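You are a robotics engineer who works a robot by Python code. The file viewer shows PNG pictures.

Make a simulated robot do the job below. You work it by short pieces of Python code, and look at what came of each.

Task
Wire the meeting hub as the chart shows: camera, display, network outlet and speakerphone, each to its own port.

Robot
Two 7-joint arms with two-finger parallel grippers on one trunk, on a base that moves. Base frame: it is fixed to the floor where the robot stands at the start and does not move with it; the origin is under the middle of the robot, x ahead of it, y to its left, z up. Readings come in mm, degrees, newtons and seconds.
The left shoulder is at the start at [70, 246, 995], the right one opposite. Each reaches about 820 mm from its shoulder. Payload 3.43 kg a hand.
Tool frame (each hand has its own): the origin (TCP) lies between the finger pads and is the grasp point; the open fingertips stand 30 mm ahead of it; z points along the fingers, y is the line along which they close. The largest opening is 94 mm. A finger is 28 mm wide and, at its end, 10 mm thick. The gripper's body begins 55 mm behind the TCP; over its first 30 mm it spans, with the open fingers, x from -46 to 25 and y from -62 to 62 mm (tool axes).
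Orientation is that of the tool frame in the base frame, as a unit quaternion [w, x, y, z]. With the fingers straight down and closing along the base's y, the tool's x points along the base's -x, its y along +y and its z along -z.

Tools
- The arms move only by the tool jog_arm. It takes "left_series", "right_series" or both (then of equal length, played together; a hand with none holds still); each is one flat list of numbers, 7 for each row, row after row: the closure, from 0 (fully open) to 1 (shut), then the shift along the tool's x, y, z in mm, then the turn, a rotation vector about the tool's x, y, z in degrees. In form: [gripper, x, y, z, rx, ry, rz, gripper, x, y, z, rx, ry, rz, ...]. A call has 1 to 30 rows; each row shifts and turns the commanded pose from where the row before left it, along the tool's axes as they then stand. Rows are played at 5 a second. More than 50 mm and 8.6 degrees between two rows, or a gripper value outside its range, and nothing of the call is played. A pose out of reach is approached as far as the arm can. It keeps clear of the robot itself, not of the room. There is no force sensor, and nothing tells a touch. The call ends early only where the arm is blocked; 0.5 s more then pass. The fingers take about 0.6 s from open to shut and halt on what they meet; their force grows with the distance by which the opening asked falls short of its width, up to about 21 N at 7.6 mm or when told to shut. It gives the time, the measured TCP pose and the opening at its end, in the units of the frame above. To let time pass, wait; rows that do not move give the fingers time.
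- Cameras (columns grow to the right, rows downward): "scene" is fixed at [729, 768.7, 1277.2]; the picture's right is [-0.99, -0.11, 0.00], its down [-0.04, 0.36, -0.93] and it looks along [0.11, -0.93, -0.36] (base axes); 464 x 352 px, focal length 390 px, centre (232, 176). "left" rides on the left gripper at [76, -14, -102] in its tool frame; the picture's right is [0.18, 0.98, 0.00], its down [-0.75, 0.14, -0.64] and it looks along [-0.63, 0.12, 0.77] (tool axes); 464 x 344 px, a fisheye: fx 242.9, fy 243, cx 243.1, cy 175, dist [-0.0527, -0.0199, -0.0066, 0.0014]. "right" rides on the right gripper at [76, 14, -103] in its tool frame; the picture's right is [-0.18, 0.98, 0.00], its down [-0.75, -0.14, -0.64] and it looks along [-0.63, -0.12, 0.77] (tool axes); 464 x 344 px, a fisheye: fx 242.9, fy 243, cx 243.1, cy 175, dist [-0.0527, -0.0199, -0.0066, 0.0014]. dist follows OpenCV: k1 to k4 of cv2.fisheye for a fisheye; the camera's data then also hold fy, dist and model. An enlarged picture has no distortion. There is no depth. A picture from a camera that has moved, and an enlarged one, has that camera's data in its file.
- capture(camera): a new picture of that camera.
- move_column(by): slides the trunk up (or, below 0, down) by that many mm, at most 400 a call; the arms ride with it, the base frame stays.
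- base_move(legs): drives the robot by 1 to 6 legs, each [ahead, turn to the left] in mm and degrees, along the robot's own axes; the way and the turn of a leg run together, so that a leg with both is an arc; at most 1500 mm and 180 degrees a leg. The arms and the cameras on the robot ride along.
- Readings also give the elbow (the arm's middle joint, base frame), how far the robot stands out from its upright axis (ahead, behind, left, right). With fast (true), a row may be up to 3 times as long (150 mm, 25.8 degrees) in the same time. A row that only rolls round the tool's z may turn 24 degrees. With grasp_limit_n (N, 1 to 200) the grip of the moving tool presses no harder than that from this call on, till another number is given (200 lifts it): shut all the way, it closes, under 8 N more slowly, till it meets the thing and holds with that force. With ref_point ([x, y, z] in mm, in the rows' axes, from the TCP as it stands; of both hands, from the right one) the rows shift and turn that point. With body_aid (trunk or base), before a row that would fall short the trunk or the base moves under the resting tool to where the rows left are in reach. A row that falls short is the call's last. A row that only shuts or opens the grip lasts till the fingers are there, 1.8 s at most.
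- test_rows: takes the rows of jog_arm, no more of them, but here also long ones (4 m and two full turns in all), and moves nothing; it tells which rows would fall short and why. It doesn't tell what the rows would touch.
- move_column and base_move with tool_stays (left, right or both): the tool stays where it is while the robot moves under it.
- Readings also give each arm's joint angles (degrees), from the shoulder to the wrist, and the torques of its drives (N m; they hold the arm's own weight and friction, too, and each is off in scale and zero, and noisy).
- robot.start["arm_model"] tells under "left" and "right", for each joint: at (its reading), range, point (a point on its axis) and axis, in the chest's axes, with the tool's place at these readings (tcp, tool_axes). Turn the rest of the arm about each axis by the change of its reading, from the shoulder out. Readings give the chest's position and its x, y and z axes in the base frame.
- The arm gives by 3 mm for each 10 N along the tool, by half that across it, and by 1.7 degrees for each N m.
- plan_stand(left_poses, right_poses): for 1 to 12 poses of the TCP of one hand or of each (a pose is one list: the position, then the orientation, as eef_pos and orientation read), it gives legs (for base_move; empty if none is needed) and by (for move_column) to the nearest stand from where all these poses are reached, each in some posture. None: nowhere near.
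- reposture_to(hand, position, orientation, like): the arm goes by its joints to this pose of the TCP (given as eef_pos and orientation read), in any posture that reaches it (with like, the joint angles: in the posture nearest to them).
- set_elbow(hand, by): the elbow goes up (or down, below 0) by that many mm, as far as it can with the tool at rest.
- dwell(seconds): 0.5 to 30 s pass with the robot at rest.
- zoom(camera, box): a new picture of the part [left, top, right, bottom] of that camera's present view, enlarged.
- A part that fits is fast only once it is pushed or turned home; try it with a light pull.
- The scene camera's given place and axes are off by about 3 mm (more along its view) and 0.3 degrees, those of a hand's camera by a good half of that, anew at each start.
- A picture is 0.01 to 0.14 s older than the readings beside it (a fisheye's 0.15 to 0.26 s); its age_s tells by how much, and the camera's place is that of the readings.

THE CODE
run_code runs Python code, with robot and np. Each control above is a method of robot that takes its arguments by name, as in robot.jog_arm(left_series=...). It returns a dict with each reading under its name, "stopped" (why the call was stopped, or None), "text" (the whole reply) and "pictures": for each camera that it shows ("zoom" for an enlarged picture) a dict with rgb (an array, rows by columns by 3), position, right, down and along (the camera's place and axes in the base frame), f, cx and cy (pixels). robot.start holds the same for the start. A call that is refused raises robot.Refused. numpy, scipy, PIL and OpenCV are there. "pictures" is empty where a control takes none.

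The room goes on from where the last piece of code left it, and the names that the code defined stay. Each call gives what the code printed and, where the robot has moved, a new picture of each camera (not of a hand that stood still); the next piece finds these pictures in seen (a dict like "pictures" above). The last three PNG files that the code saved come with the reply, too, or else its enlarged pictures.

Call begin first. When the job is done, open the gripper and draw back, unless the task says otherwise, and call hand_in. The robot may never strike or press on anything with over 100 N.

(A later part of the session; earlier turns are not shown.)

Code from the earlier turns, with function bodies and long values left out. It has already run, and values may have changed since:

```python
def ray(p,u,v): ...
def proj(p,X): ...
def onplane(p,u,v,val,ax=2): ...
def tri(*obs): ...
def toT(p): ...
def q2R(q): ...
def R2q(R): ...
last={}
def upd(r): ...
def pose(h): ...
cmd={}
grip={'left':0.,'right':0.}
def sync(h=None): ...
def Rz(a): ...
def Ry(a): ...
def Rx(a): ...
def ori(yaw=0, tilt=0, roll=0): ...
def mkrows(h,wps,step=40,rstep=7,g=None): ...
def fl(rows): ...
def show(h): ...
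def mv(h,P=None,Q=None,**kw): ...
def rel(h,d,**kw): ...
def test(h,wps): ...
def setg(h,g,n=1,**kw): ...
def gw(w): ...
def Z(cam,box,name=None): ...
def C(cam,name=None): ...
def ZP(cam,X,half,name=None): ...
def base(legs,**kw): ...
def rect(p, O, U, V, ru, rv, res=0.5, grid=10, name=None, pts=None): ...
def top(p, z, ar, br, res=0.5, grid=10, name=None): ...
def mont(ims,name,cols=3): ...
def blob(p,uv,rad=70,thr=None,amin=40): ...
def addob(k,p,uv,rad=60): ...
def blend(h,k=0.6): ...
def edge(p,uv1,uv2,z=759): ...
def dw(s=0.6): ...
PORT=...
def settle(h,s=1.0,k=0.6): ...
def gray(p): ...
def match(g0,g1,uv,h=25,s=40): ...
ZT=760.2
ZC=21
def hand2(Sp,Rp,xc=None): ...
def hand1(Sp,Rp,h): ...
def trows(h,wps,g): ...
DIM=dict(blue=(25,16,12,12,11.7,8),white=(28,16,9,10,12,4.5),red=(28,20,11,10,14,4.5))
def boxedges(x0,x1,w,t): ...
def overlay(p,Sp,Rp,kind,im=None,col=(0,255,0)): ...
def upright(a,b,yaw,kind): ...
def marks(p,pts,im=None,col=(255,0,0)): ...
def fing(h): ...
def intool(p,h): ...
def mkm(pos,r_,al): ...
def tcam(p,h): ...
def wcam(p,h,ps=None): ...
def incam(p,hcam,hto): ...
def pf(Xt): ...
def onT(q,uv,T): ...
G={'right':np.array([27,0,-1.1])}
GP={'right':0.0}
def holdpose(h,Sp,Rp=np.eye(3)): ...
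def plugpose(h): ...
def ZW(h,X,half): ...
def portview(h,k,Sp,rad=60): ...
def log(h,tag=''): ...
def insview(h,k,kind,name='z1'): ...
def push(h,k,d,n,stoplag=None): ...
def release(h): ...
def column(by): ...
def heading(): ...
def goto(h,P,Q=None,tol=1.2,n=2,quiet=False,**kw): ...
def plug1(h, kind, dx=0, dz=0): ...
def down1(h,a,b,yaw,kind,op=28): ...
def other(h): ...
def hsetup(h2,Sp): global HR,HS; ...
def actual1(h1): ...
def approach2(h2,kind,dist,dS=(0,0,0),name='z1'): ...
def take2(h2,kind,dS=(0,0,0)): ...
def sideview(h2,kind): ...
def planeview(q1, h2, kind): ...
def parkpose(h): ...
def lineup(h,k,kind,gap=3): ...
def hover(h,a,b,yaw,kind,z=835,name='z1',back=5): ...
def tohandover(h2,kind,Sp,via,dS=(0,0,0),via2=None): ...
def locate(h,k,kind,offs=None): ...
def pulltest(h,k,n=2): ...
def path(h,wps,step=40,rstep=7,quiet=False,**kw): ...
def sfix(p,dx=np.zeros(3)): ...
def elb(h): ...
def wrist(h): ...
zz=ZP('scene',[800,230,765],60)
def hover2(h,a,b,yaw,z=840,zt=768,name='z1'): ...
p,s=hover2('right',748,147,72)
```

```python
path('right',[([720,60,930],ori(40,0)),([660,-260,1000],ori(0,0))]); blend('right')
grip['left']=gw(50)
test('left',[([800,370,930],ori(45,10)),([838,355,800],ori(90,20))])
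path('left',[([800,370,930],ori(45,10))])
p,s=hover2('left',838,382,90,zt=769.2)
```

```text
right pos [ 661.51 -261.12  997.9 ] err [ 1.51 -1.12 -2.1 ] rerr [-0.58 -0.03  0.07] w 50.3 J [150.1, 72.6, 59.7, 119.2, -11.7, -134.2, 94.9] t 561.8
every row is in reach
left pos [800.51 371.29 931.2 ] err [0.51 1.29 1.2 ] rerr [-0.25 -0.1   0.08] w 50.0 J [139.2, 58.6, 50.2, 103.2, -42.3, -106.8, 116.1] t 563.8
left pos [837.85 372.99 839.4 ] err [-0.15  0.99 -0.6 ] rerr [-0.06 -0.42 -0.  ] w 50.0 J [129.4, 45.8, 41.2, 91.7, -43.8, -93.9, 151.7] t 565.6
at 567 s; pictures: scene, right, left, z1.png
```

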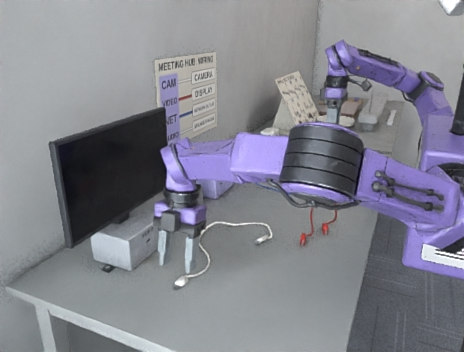

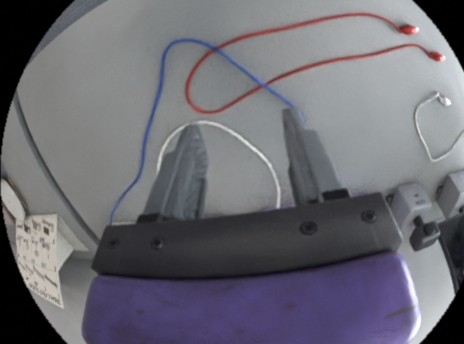

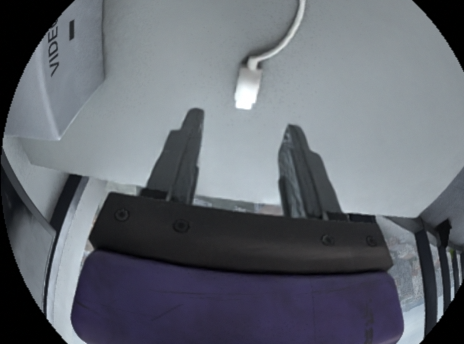

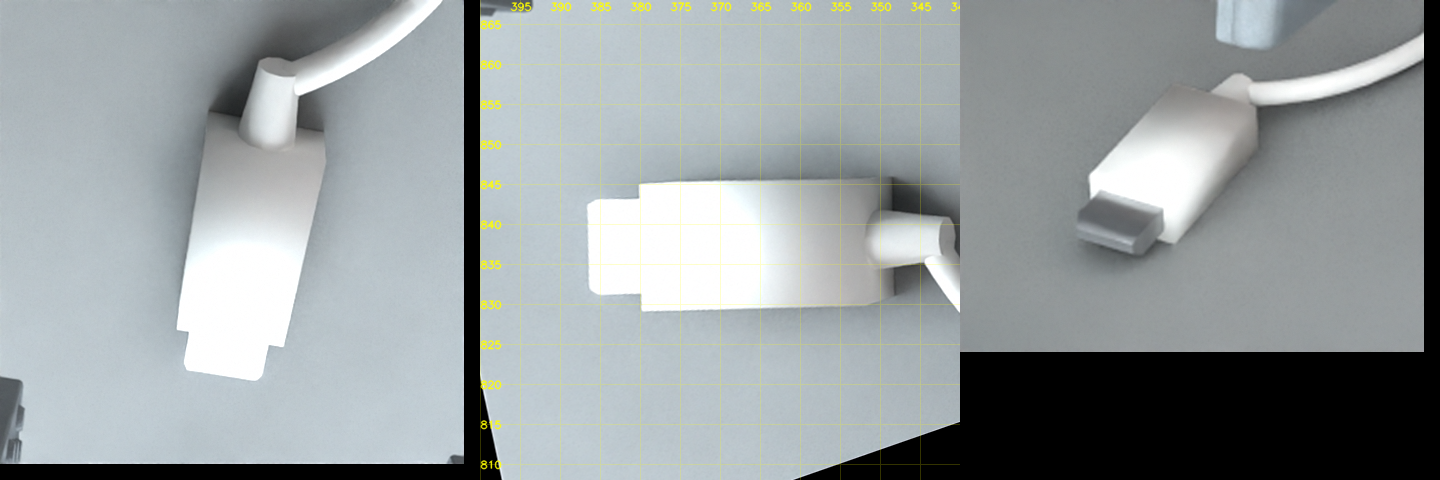

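```python
G['left']=np.array([21.,0,-9.3]); GP['left']=0
SF=np.array([837.2,380,ZT+4.5]); RF_=Rz(91.5)
P,R=holdpose('left',SF,RF_)
grip['left']=gw(30)
mv('left',P+[0,0,18],R); settle('left',0.6)
goto('left',P+[0,0,3],R); tq0=np.array(last['left_joint torques'])
goto('left',P,R,n=1); print(np.array(last['left_joint torques'])-tq0)
a0=ZW('left',SF-RF_[:,0]*12,40); i0=overlay(a0,*plugpose('left'),'white')
setg('left',1.0,2); dw(0.5)
Pm,Rm=pose('left'); print('plug T by reading',ZT+4.5-(Pm+Rm@[0,0,ZC])[2])
rel('left',[0,0,40],step=15); dw(0.8)
a1=ZW('left',plugpose('left')[0]-RF_[:,0]*12,40); s=ZP('scene',plugpose('left')[0],14)
mont([i0,overlay(a1,*plugpose('left'),'white'),s],'z1')
```

```text
left pos [838.04 350.29 812.6 ] err [ 0.1  -1.54  0.87] rerr [ 0.09 -0.25  0.02] w 29.9 J [126.2, 37.0, 39.1, 92.2, -48.0, -93.7, 161.2] t 567.5
left pos [837.63 352.25 797.3 ] err [-0.31  0.42  0.57] rerr [ 0.2  -0.17  0.08] w 29.9 J [124.8, 36.9, 38.4, 92.3, -49.8, -91.3, 160.8] t 570.6
left pos [837.93 351.61 793.3 ] err [-0.   -0.21 -0.43] rerr [ 0.2  -0.17  0.08] w 30.0 J [124.4, 36.8, 38.2, 92.2, -50.1, -90.8, 160.8] t 571.8
[ 0.06  0.2   0.01 -0.02  0.12  0.01 -0.02]
left width 15.0
plug T by reading -8.968594012852122
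left pos [838.57 354.23 831.9 ] err [ 0.63  2.4  -1.83] rerr [-0.35  0.14  0.01] w 15.0 J [128.2, 37.7, 39.7, 91.9, -45.4, -96.7, 160.7] t 574.1
at 575 s; pictures: scene, left, z1.png
```

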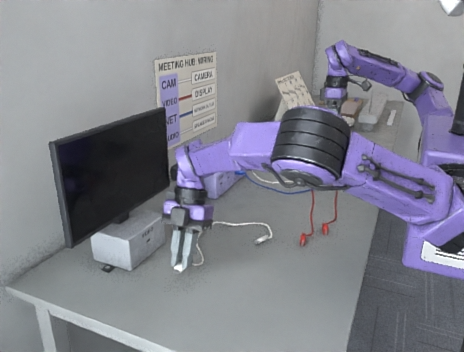

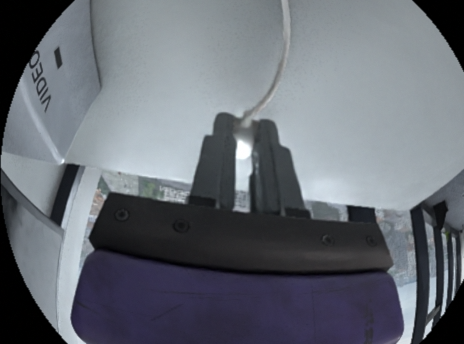

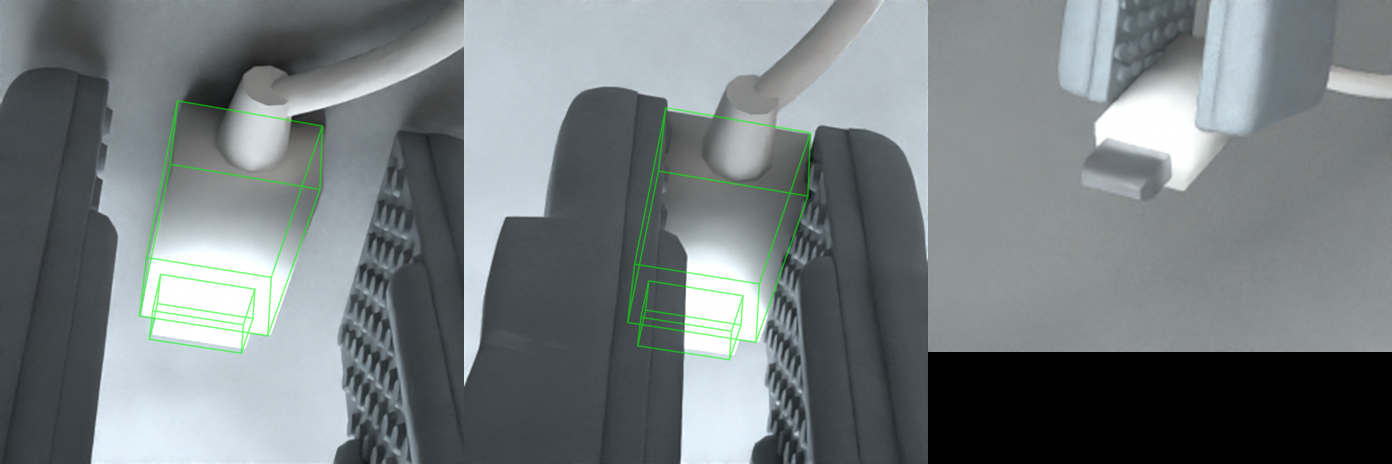

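```python
G['left']=np.array([21.,0,-9.1])
path('left',[holdpose('left',[820,340,880],Rz(70)),holdpose('left',[840,200,890],Rz(0))],step=25)
sw=ZP('scene',[990,77,860],28)
PORT['cam']=[958,77,805.5]
X,res=locate('left','cam','white',([-55,55,30],[-55,50,10],[-55,-72,15]))
mont([sw,rect(sw,[0,77,0],[-1,0,0],[0,0,-1],(-1040,-930),(-920,-800),0.3,10)],'z1')
```

```text
left pos [813.19 200.5  918.7 ] err [ 1.37  0.5  -0.13] rerr [ 0.02  0.18 -0.26] w 15.0 J [125.8, 45.3, 66.6, 109.9, -57.0, -89.9, 89.3] t 578.3
cam [961.34  78.04 803.77] [0.83 0.79 0.04] 3
at 584 s; pictures: scene, left, z2.png, z1.png
```

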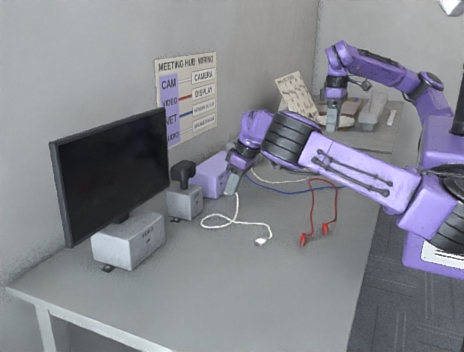

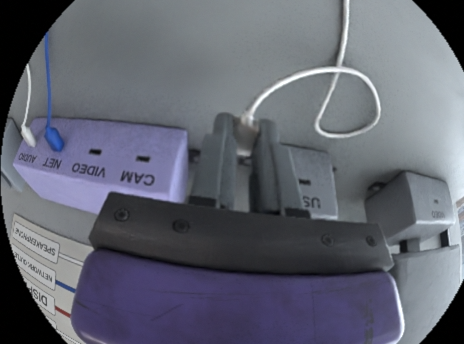

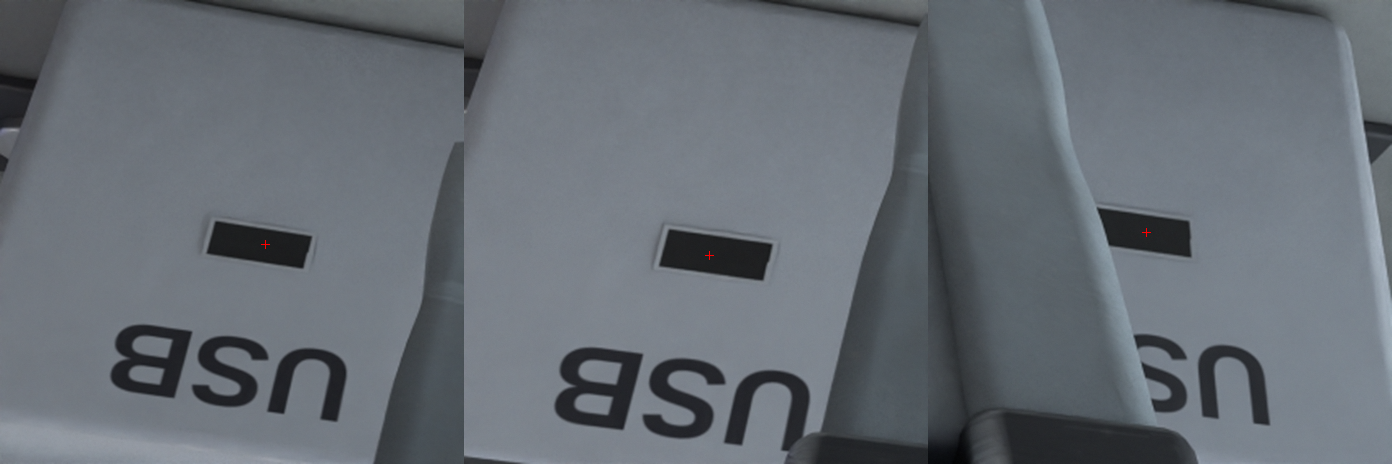

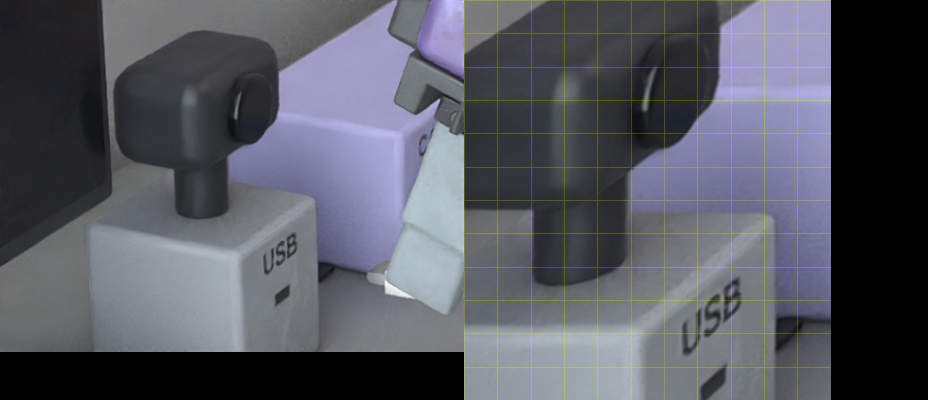

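```python
X,res=locate('left','cam','white',([-50,-90,15],[-50,-92,30],[-45,52,10],[-45,56,25]))
```

```text
cam [960.92  78.24 804.14] [0.61 0.83 0.79 0.93] 4
at 592 s; pictures: scene, left, z2.png
```

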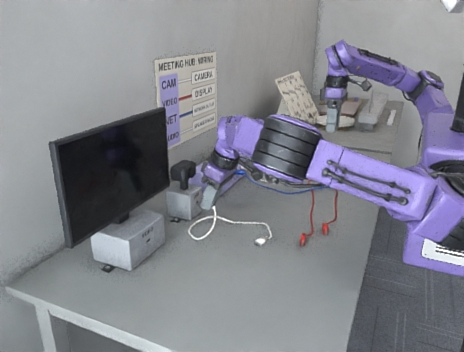

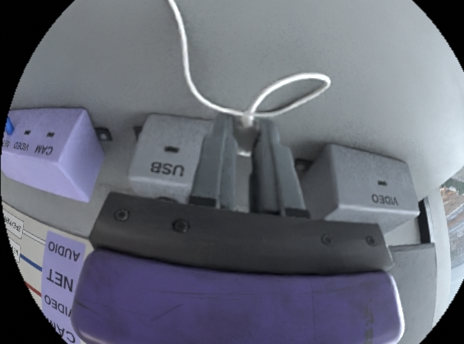

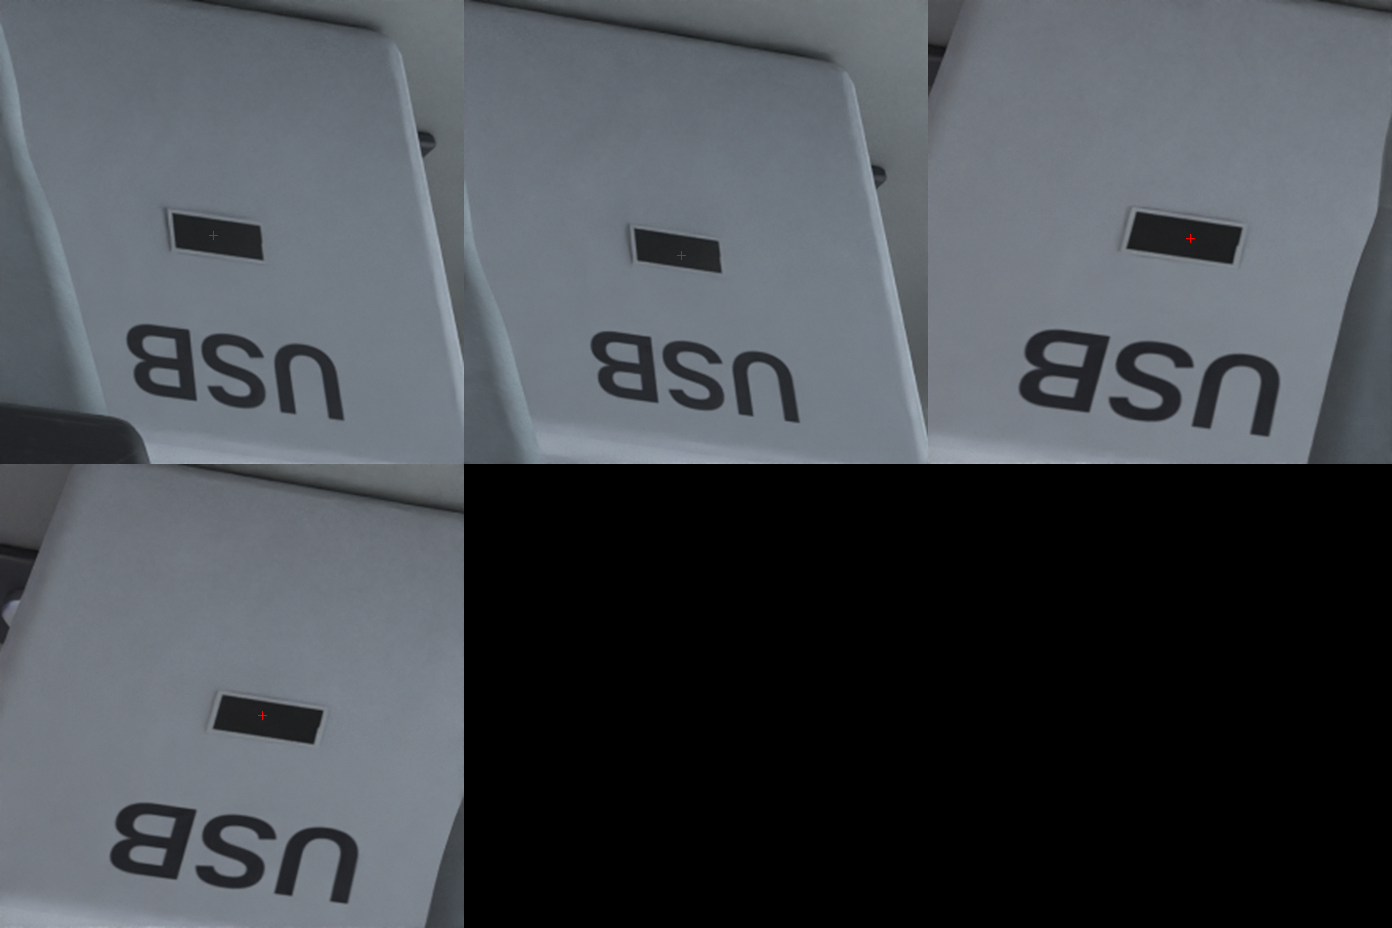

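```python
PORT['cam']=np.array([960.4,78.2,804.5])
s,p=lineup('left','cam','white')
```

```text
errs [[0.6, 0.3, 0.0], [1.2, -1.1, 1.0], [1.2, 0.7, 0.1], [1.4, -1.2, 0.0]]
shoulder-port [-10.38   0.03  -0.26] rot [ 0.13 -0.14 -0.2 ] tq [19.71, 1.38, 6.19, -2.93, -0.2, 0.11, 0.0]
at 599 s; pictures: scene, left, z1.png
```

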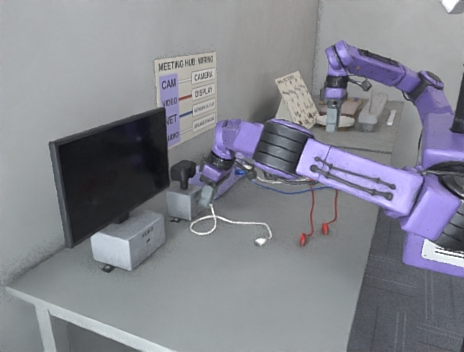

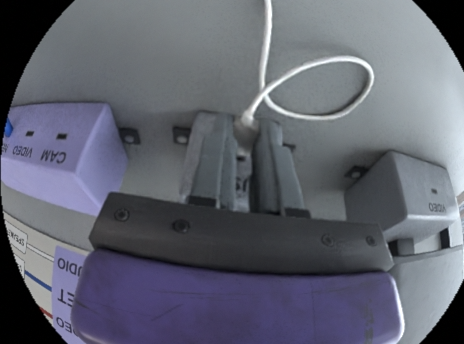

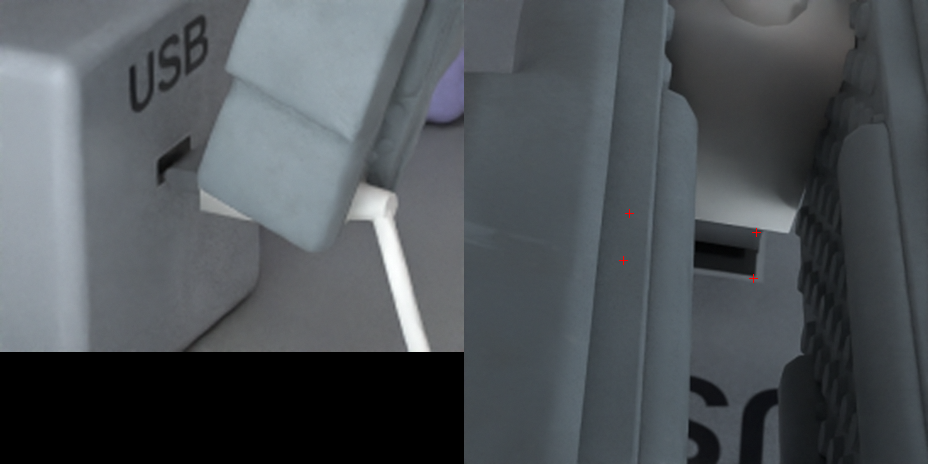

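```python
push('left','cam',[1.7,0,0],13,7.0)
s,p=insview('left','cam','white')
```

```text
sh-port [-9.71  0.88 -0.16] lag [ 0.48 -0.91  0.23] rot [ 0.13 -0.14 -0.2 ] tq [18.9, 1.38, 5.32, -2.6, -0.24, 0.24, -0.01]
sh-port [-9.01 -0.3  -0.87] lag [1.47 0.33 0.93] rot [ 0.25 -0.13 -0.18] tq [19.59, 1.27, 5.91, -3.46, -0.38, 0.23, 0.01]
sh-port [-8.05 -0.38 -1.06] lag [2.22 0.35 1.13] rot [ 0.13 -0.14 -0.2 ] tq [18.81, 2.48, 5.51, -3.36, -0.46, 0.13, 0.02]
sh-port [-8.39  0.11 -0.92] lag [ 4.2  -0.19  0.93] rot [ 0.14 -0.03 -0.31] tq [19.56, 2.62, 5.23, -4.69, -1.0, 0.04, 0.02]
sh-port [-5.66  0.18  0.18] lag [ 3.18 -0.22 -0.17] rot [ 0.12 -0.03 -0.2 ] tq [20.04, 2.49, 5.19, -5.04, -1.18, 0.19, 0.01]
sh-port [-5.19  0.2   0.12] lag [ 4.34 -0.18 -0.17] rot [ 0.21  0.1  -0.19] tq [19.76, 2.43, 5.62, -5.28, -1.43, 0.38, 0.01]
sh-port [-5.51 -0.45 -1.3 ] lag [6.24 0.51 1.13] rot [ 0.29  0.34 -0.17] tq [20.83, 2.51, 5.63, -5.6, -1.67, 0.67, -0.03]
sh-port [-1.41 -0.11  0.31] lag [ 3.95  0.19 -0.37] rot [ 0.32  0.11 -0.17] tq [20.92, 1.94, 5.65, -5.53, -1.46, 0.69, -0.07]
sh-port [-1.02 -0.08 -0.03] lag [ 5.02  0.2  -0.27] rot [ 0.36  0.6  -0.14] tq [21.56, 2.8, 5.75, -6.47, -2.03, 0.98, 0.0]
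sh-port [-0.98 -0.17  0.03] lag [ 6.62  0.17 -0.37] rot [ 0.25  0.69 -0.28] tq [22.18, 3.81, 6.04, -7.56, -2.52, 1.0, -0.06]
sh-port [-0.97 -0.19  0.11] lag [ 8.2   0.23 -0.57] rot [ 0.33  0.94 -0.26] tq [23.07, 3.5, 6.28, -8.7, -3.01, 1.39, -0.05]
shoulder-port [-0.97 -0.19  0.11] rot [ 0.33  0.94 -0.26] tq [23.07, 3.5, 6.28, -8.7, -3.01, 1.39, -0.05]
at 610 s; pictures: scene, left, z1.png
```

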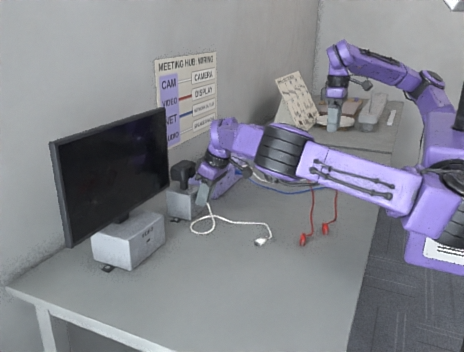

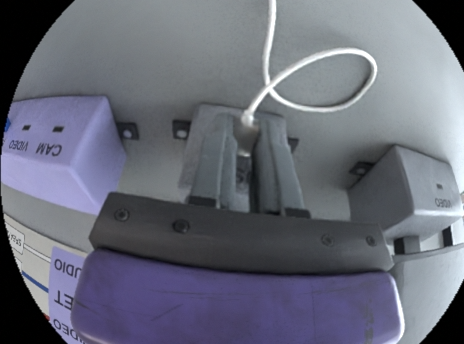

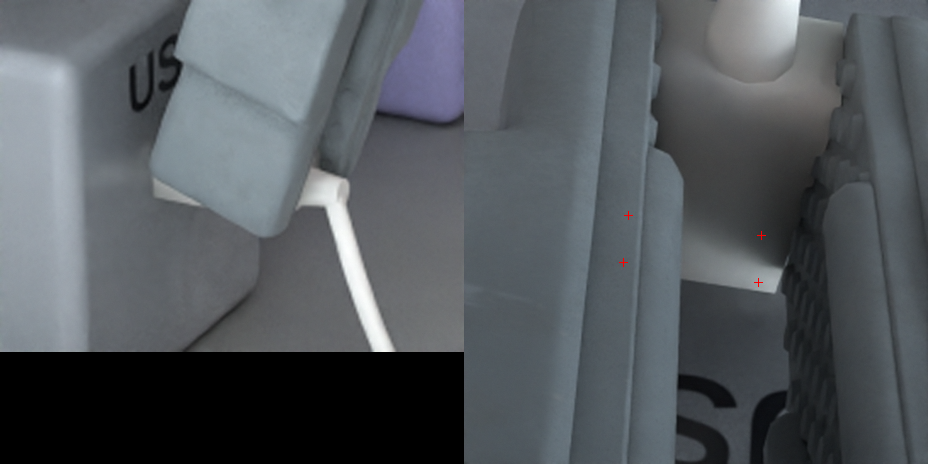

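```python
pulltest('left','cam',3)
release('left')
path('left',[([760,250,950],ori(0,10)),([660,350,1020],ori(0,0))]); blend('left')
s0=ZP('scene',PORT['cam']-[15,0,0],14,'z2')
grip['right']=gw(50)
path('right',[([700,50,930],ori(40,0))])
p,s=hover2('right',750,160,72)
```

```text
pull
sh-port [-0.99 -0.16 -0.04] lag [0.19 0.03 0.23] rot [ 0.08 -0.4  -0.34] tq [17.62, 2.35, 4.51, -2.39, 0.16, -0.32, 0.01]
sh-port [-0.93 -0.17  0.03] lag [-0.81  0.03  0.23] rot [-0.03 -0.53 -0.25] tq [17.21, 0.7, 4.75, -1.78, 0.37, -0.37, 0.02]
sh-port [ 1.46 -0.19 -0.82] lag [-4.15  0.13  1.13] rot [ 0.09 -0.63 -0.22] tq [17.1, 0.55, 4.97, -1.04, 0.75, -0.26, 0.01]
sh-port [ 1.41 -0.1  -0.88] lag [-5.05  0.16  1.23] rot [ 0.2  -0.72 -0.09] tq [16.76, -0.23, 5.12, -0.27, 1.04, -0.25, -0.02]
left width 30.2
left pos [895.62  78.97 902.5 ] err [0.2  0.77 0.67] rerr [-0.15 -0.01  0.25] w 30.2 J [115.2, 16.4, 69.1, 78.7, -56.2, -86.1, 85.8] t 616.9
left pos [ 657.14  347.61 1019.3 ] err [-2.86 -2.39 -0.7 ] rerr [ 0.4  -0.41 -0.04] w 30.2 J [157.1, 73.1, 56.1, 120.0, -6.8, -137.6, 99.7] t 620.4
right pos [697.2   48.89 927.5 ] err [-2.8  -1.11 -2.5 ] rerr [0.09 0.13 0.09] w 50.3 J [121.3, 18.9, 78.5, 101.9, -29.7, -101.2, 68.7] t 622.7
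right pos [746.44 151.03 841.4 ] err [-0.47  0.54  1.4 ] rerr [-0.06  0.3  -0.11] w 50.3 J [100.5, 5.1, 83.9, 85.5, -53.3, -90.9, 33.2] t 624.2
at 625 s; pictures: scene, right, left, z2.png, z1.png
```

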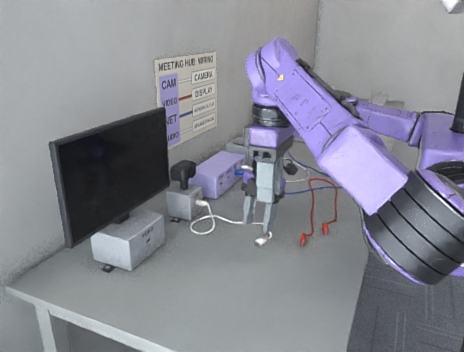

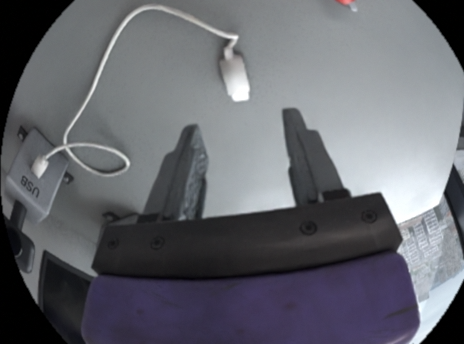

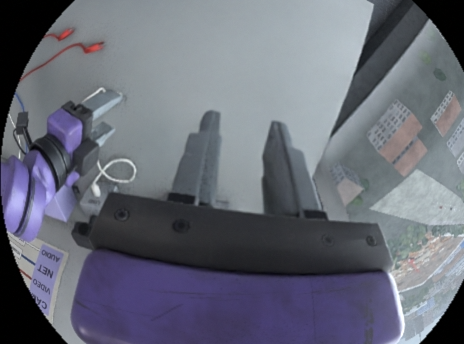

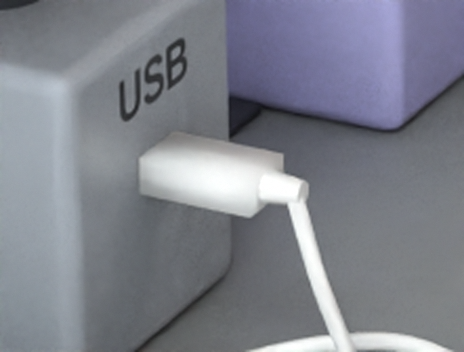

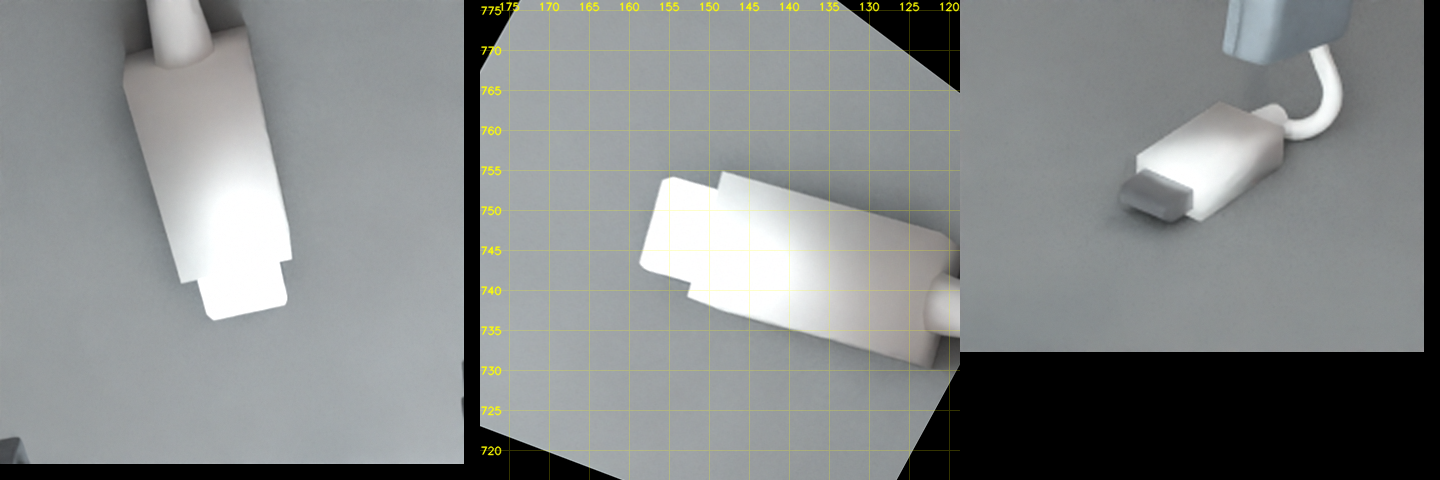

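```python
def pickflat(h,a,b,yaw,kind='white'):
    T=DIM[kind][2]/2
    G[h]=np.array([21.,0,-13.8+T]); GP[h]=0
    SF=np.array([a,b,ZT+T]); RF_=Rz(yaw)
    P,R=holdpose(h,SF,RF_)
    grip[h]=gw(DIM[kind][1]+14)
    mv(h,P+[0,0,18],R); settle(h,0.6)
    goto(h,P+[0,0,3],R); tq0=np.array(last[h+'_joint torques'])
    goto(h,P,R,n=1); print(np.array(last[h+'_joint torques'])-tq0)
    a0=ZW(h,SF-RF_[:,0]*12,40); i0=overlay(a0,*plugpose(h),kind)
    setg(h,1.0,2); dw(0.5)
    Pm,Rm=pose(h); print('plug T by reading',ZT+T-(Pm+Rm@[0,0,ZC])[2])
    rel(h,[0,0,40],step=15); dw(0.8)
    a1=ZW(h,plugpose(h)[0]-RF_[:,0]*12,40); s=ZP('scene',plugpose(h)[0],14)
    mont([i0,overlay(a1,*plugpose(h),kind),s],'z1')
pickflat('right',746.9,149.8,74.5)
```

```text
right pos [738.59 122.61 810.3 ] err [-0.78 -0.03 -1.43] rerr [ 0.02  0.11 -0.03] w 30.1 J [94.4, 17.7, 84.8, 99.8, -66.9, -77.6, 28.6] t 626.1
right pos [739.86 123.23 796.7 ] err [ 0.5   0.59 -0.03] rerr [-0.08  0.05 -0.01] w 30.1 J [93.3, 17.4, 83.6, 99.3, -68.7, -75.9, 27.8] t 628.0
right pos [739.2  121.02 793.  ] err [-0.17 -1.62 -0.73] rerr [-0.08  0.05 -0.01] w 30.1 J [90.9, 17.7, 84.6, 99.3, -70.6, -76.7, 28.1] t 630.5
[-0.18 -1.14 -0.11  0.46  0.01 -0.02 -0.01]
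right width 15.0
plug T by reading -8.359819383744366
right pos [741.48 123.11 835.4 ] err [2.11 0.47 1.67] rerr [ 0.02  0.11 -0.03] w 15.0 J [95.8, 17.7, 86.9, 99.1, -63.9, -80.4, 28.8] t 632.8
at 634 s; pictures: scene, right, z1.png
```

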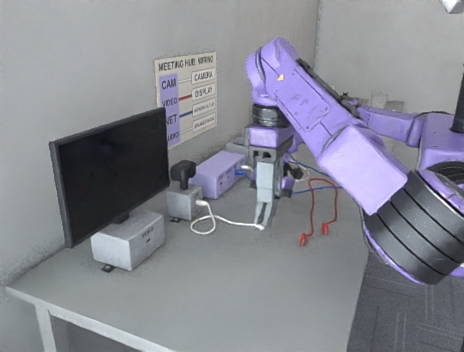

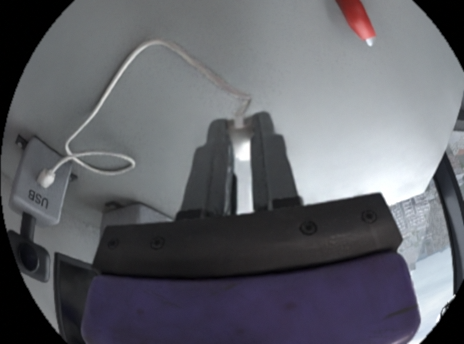

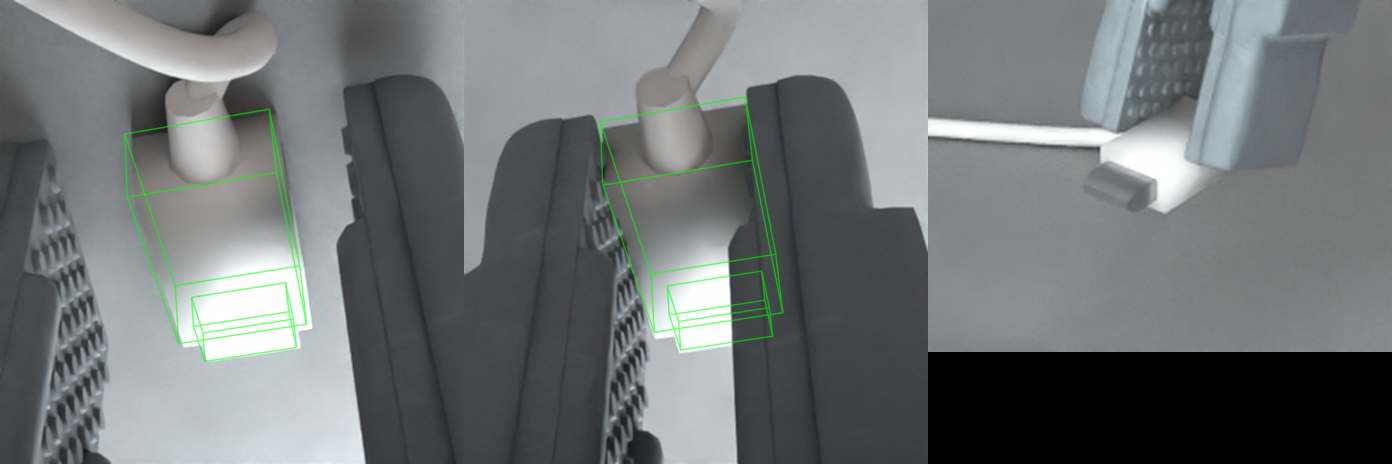

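```python
G['right']=np.array([21.1,0,-8.6])
path('right',[holdpose('right',[770,80,880],Rz(45)),holdpose('right',[850,-60,870],Rz(0))],step=25)
PORT['CAM']=[958.5,-76.5,805.3]
X,res=locate('right','CAM','white',([-45,-52,25],[-45,-56,35],[-50,88,15],[-50,90,30]))
```

```text
right pos [820.42 -61.02 900.  ] err [-1.3  -1.02  1.67] rerr [-0.32 -0.11  0.05] w 15.0 J [117.7, 35.2, 71.6, 104.5, -61.1, -88.5, 92.8] t 636.4
CAM [957.59 -77.74 805.94] [0.39 0.46 0.6  0.38] 4
at 644 s; pictures: scene, right, z2.png
```

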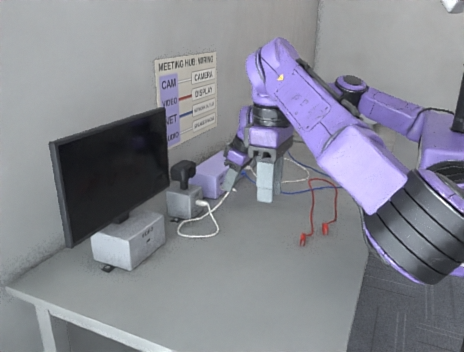

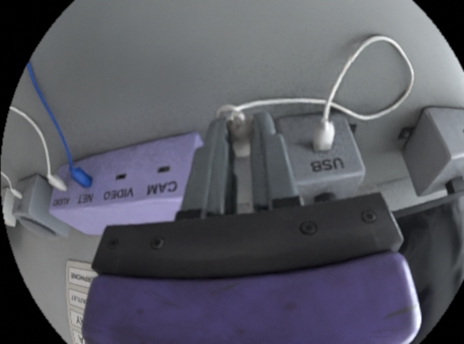

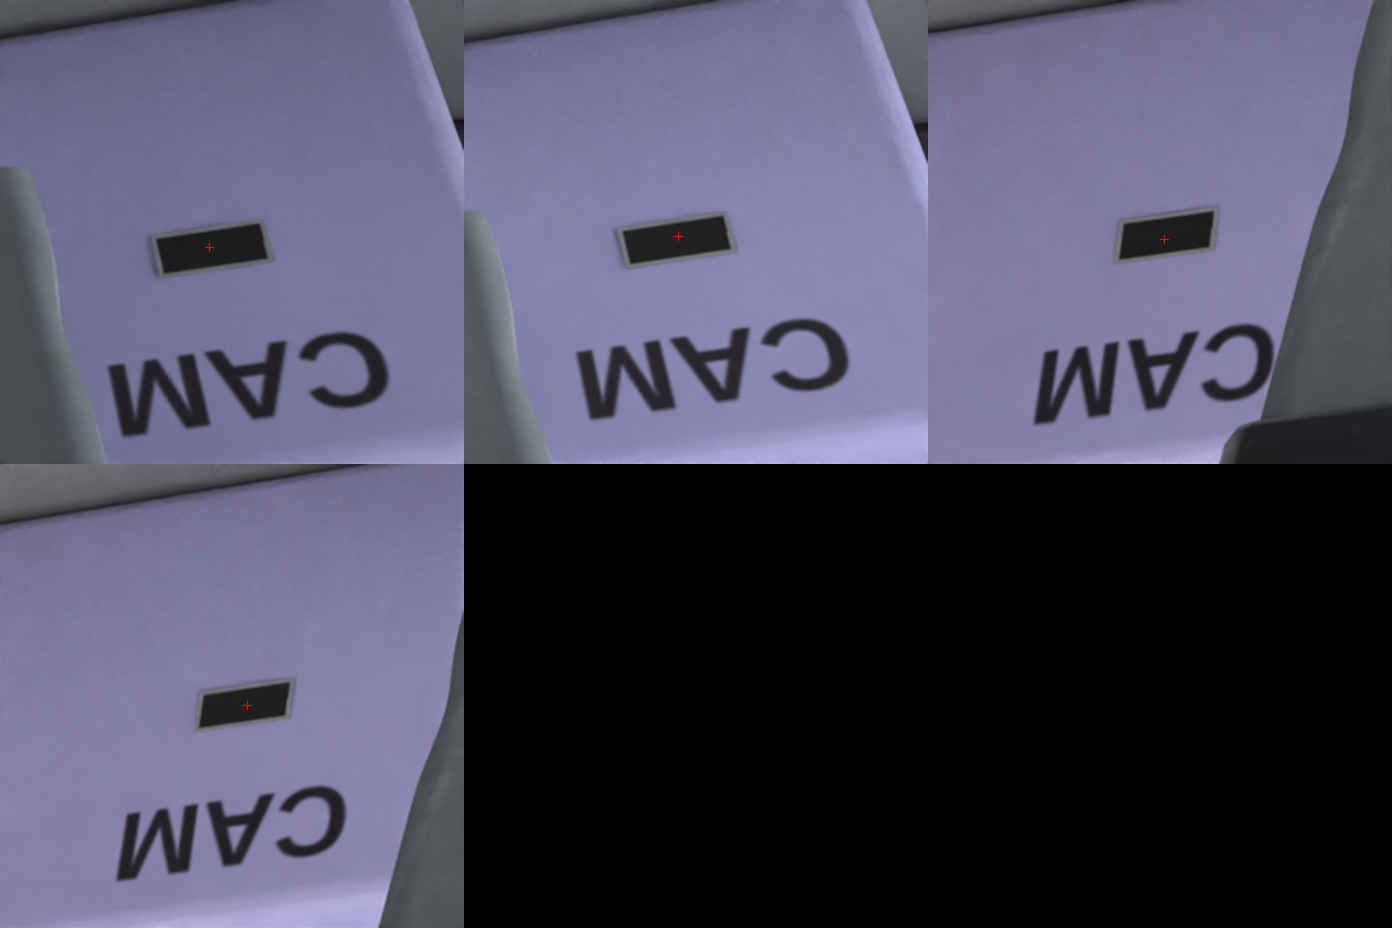

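```python
PORT['CAM']=np.array([958.3,-77.7,805.5])
mv('left',[630,350,1090],ori(-10,0)); 
mv('right',*holdpose('right',PORT['CAM']+[-40,0,15]))
s,p=lineup('right','CAM','white')
```

```text
left pos [ 631.38  353.37 1092.4 ] err [1.38 3.37 2.4 ] rerr [-0.03 -0.11  0.12] w 30.2 J [168.6, 67.6, 54.2, 112.9, 15.3, -154.0, 101.5] t 645.1
right pos [890.14 -75.98 848.  ] err [ 0.12  1.72 -0.83] rerr [ 0.14 -0.07 -0.03] w 15.0 J [108.0, 30.6, 71.5, 89.2, -67.7, -83.1, 81.9] t 646.2
errs [[-0.1, -0.7, 1.3], [0.9, 0.1, 0.8], [1.3, -0.5, 0.6], [1.1, -0.3, 0.7]]
shoulder-port [-11.16  -0.3   -0.53] rot [ 0.3  -0.    0.06] tq [14.22, 0.03, 7.48, -2.31, -0.23, 0.04, 0.09]
at 655 s; pictures: scene, right, left, z1.png
```

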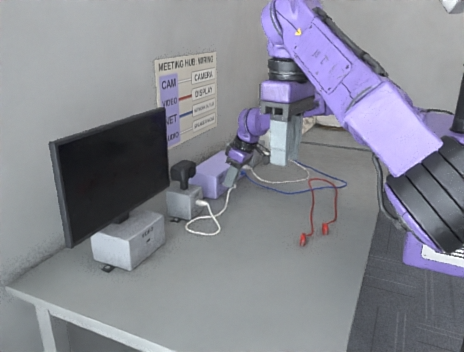

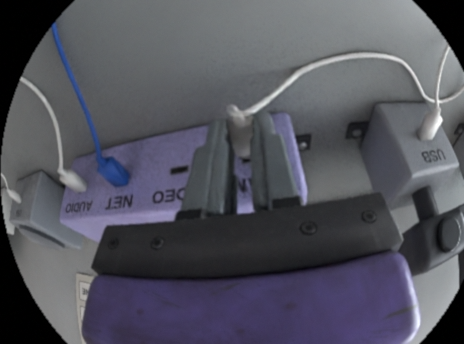

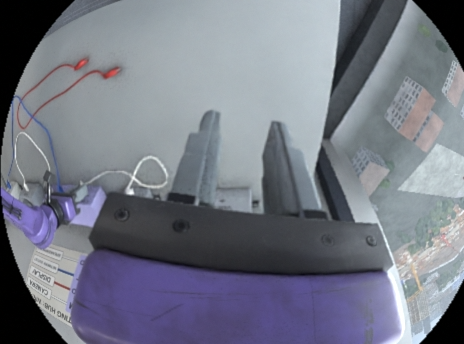

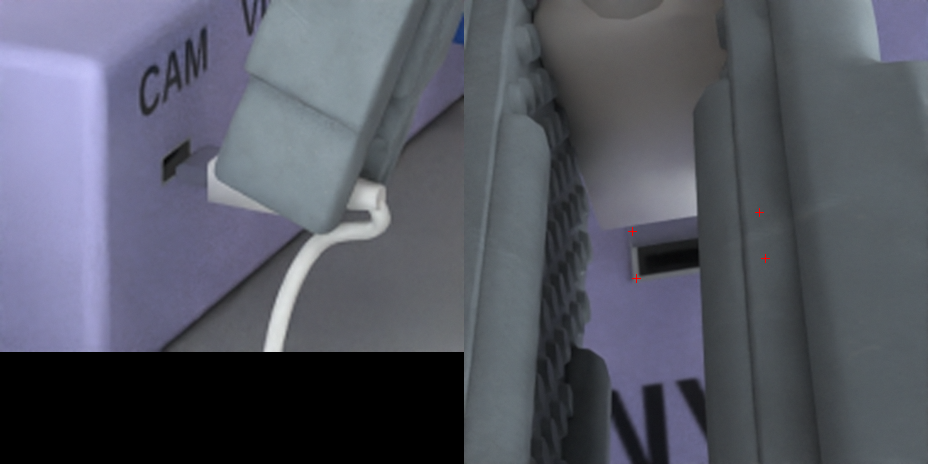

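```python
push('right','CAM',[1.7,0.1,0.1],1)
push('right','CAM',[1.7,0,0],12,7.0)
s,p=insview('right','CAM','white')
```

```text
sh-port [-9.74 -0.8  -1.33] lag [0.44 1.07 1.43] rot [ 0.3  -0.    0.06] tq [14.46, 0.55, 7.35, -2.51, -0.27, 0.06, 0.1]
sh-port [-8.11 -2.16  0.81] lag [ 0.45  2.43 -0.77] rot [0.28 0.11 0.06] tq [14.45, 0.52, 7.55, -2.48, -0.35, 0.06, 0.08]
sh-port [-6.61 -1.06 -0.43] lag [0.72 1.34 0.53] rot [ 0.3  -0.    0.06] tq [14.07, 1.15, 6.96, -3.17, -0.62, 0.12, 0.1]
sh-port [-6.33 -1.25 -0.86] lag [2.01 1.63 0.83] rot [0.35 0.25 0.2 ] tq [14.68, 1.28, 7.21, -4.0, -1.06, 0.19, 0.12]
sh-port [-5.06 -0.32  0.34] lag [ 2.43  0.7  -0.37] rot [0.35 0.25 0.2 ] tq [14.81, 1.17, 7.39, -4.09, -1.17, 0.3, 0.08]
sh-port [-4.61 -0.28  0.39] lag [ 3.62  0.64 -0.47] rot [0.34 0.37 0.2 ] tq [15.1, 1.32, 7.46, -4.42, -1.36, 0.42, 0.07]
sh-port [-3.4  -1.14 -1.22] lag [4.01 1.48 1.03] rot [0.3  0.59 0.19] tq [15.57, 2.08, 7.51, -5.43, -1.74, 0.44, 0.09]
sh-port [-2.97 -1.12 -1.21] lag [5.39 1.49 1.13] rot [0.34 0.37 0.2 ] tq [15.07, 2.26, 7.26, -5.39, -1.79, 0.47, 0.08]
sh-port [ 0.18 -0.54 -0.36] lag [3.98 1.02 0.33] rot [0.45 0.27 0.33] tq [14.65, 2.26, 6.55, -4.79, -1.44, 0.22, 0.11]
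sh-port [ 0.11 -1.15  0.2 ] lag [ 5.62  1.21 -0.37] rot [ 0.01  0.54 -0.09] tq [15.25, 3.77, 6.39, -5.9, -1.97, 0.14, 0.11]
sh-port [ 0.11 -1.09  0.35] lag [ 7.16  1.06 -0.67] rot [-0.16  0.86 -0.12] tq [16.32, 1.72, 7.3, -6.86, -2.39, 0.83, 0.09]
shoulder-port [ 0.11 -1.09  0.35] rot [-0.16  0.86 -0.12] tq [16.32, 1.72, 7.3, -6.86, -2.39, 0.83, 0.09]
at 667 s; pictures: scene, right, left, z1.png
```

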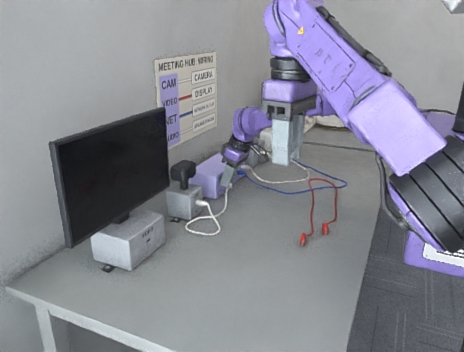

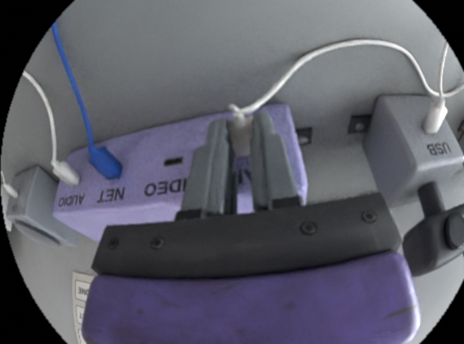

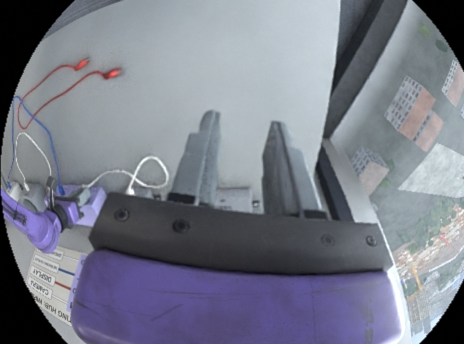

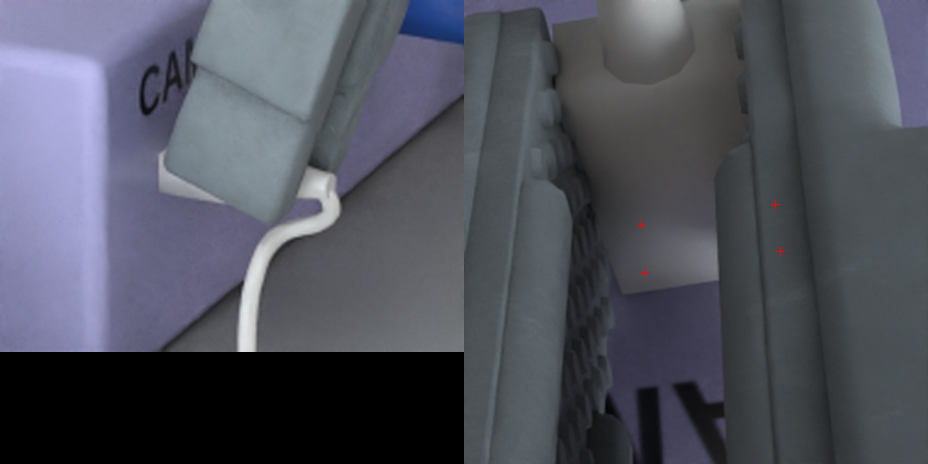

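```python
pulltest('right','CAM',3)
release('right')
s0=ZP('scene',PORT['CAM']-[15,0,0],16,'z2')
grip['right']=gw(46)
test('right',[([700,0,930],ori(55,0)),([602,33,794],ori(112,0))])
path('right',[([700,0,930],ori(55,0))])
p=hover('right',602,28,112,'red')
```

```text
pull
sh-port [ 0.11 -1.02  0.25] lag [ 0.01  1.11 -0.07] rot [-0.02 -0.17  0.  ] tq [13.19, 2.4, 6.21, -2.33, -0.29, -0.29, 0.08]
sh-port [ 0.06 -1.02  0.19] lag [-0.9   1.14  0.03] rot [ 0.13 -0.26 -0.08] tq [12.68, 1.11, 5.53, -1.34, 0.28, -0.57, 0.14]
sh-port [-0.34 -0.02  0.21] lag [-1.37  0.16  0.13] rot [ 0.17 -0.5  -0.1 ] tq [12.28, 1.54, 5.49, -0.76, 0.54, -0.7, 0.13]
sh-port [-0.4  -0.2   0.22] lag [-2.21  0.31  0.23] rot [ 0.22 -0.72 -0.2 ] tq [11.87, 1.91, 5.14, -0.62, 0.75, -0.89, 0.16]
right width 29.7
right pos [890.99 -78.65 901.9 ] err [-0.43 -1.05 -0.53] rerr [ 0.18  0.15 -0.04] w 29.7 J [111.2, 30.7, 74.0, 87.4, -61.8, -88.8, 81.3] t 673.4
every row is in reach
right pos [701.26  -0.82 931.4 ] err [ 1.26 -0.82  1.4 ] rerr [-0.18 -0.18 -0.21] w 46.1 J [116.2, 29.2, 83.3, 107.6, -31.6, -108.2, 55.3] t 676.7
right pos [599.62  32.01 832.9 ] err [-0.51 -0.62 -2.1 ] rerr [-0.   -0.   -0.11] w 46.1 J [96.6, 25.7, 89.3, 126.1, -49.8, -107.1, 21.3] t 679.0
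at 680 s; pictures: scene, right, z2.png, z1.png
```

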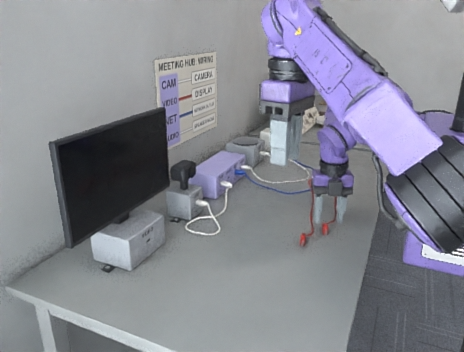

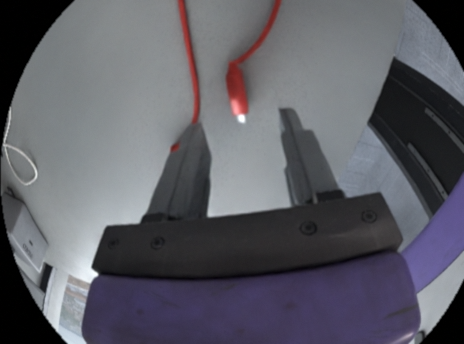

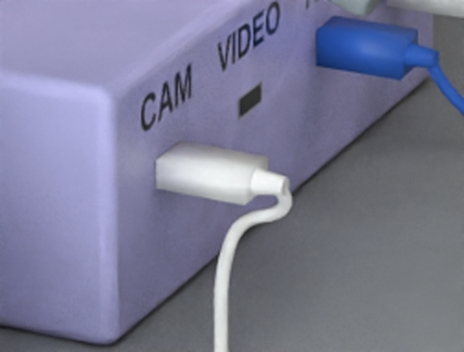

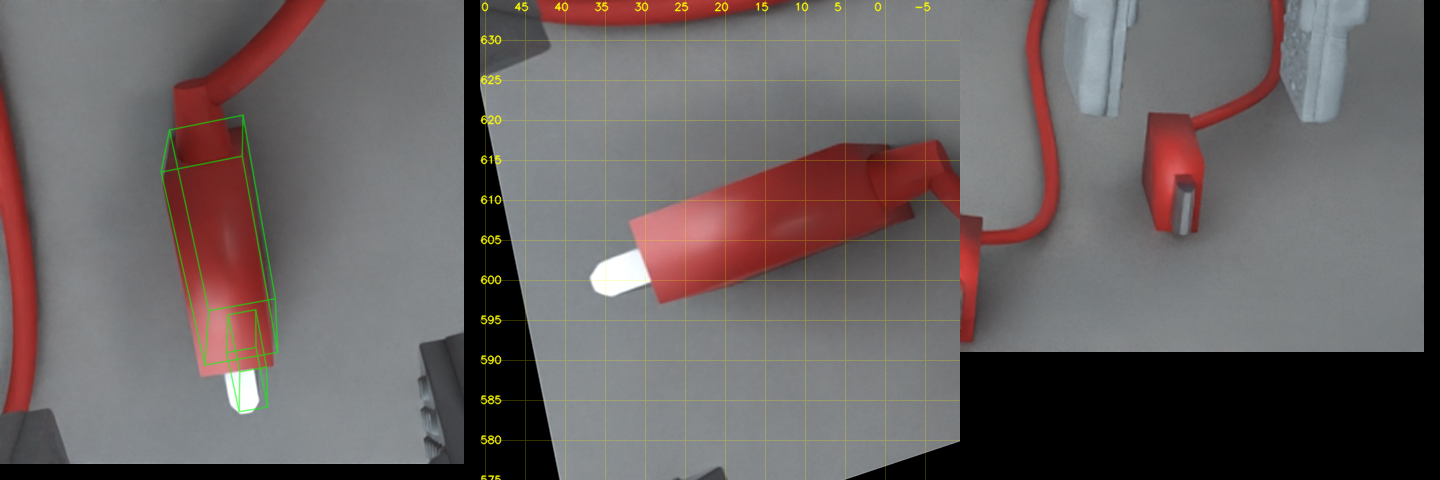

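```python
DIM['red']=(28,20,11,8.5,14,4.5)
p,im=down1('right',602.2,29.9,110,'red',op=23)
mont([im],'z1')
```

```text
right pos [600.8   35.22 794.  ] err [ 0.65 -0.32 -0.2 ] rerr [-0.   -0.    0.08] w 23.2 J [92.9, 24.6, 85.9, 125.5, -56.8, -104.2, 22.5] t 685.5
at 685 s; pictures: scene, right, z1.png
```

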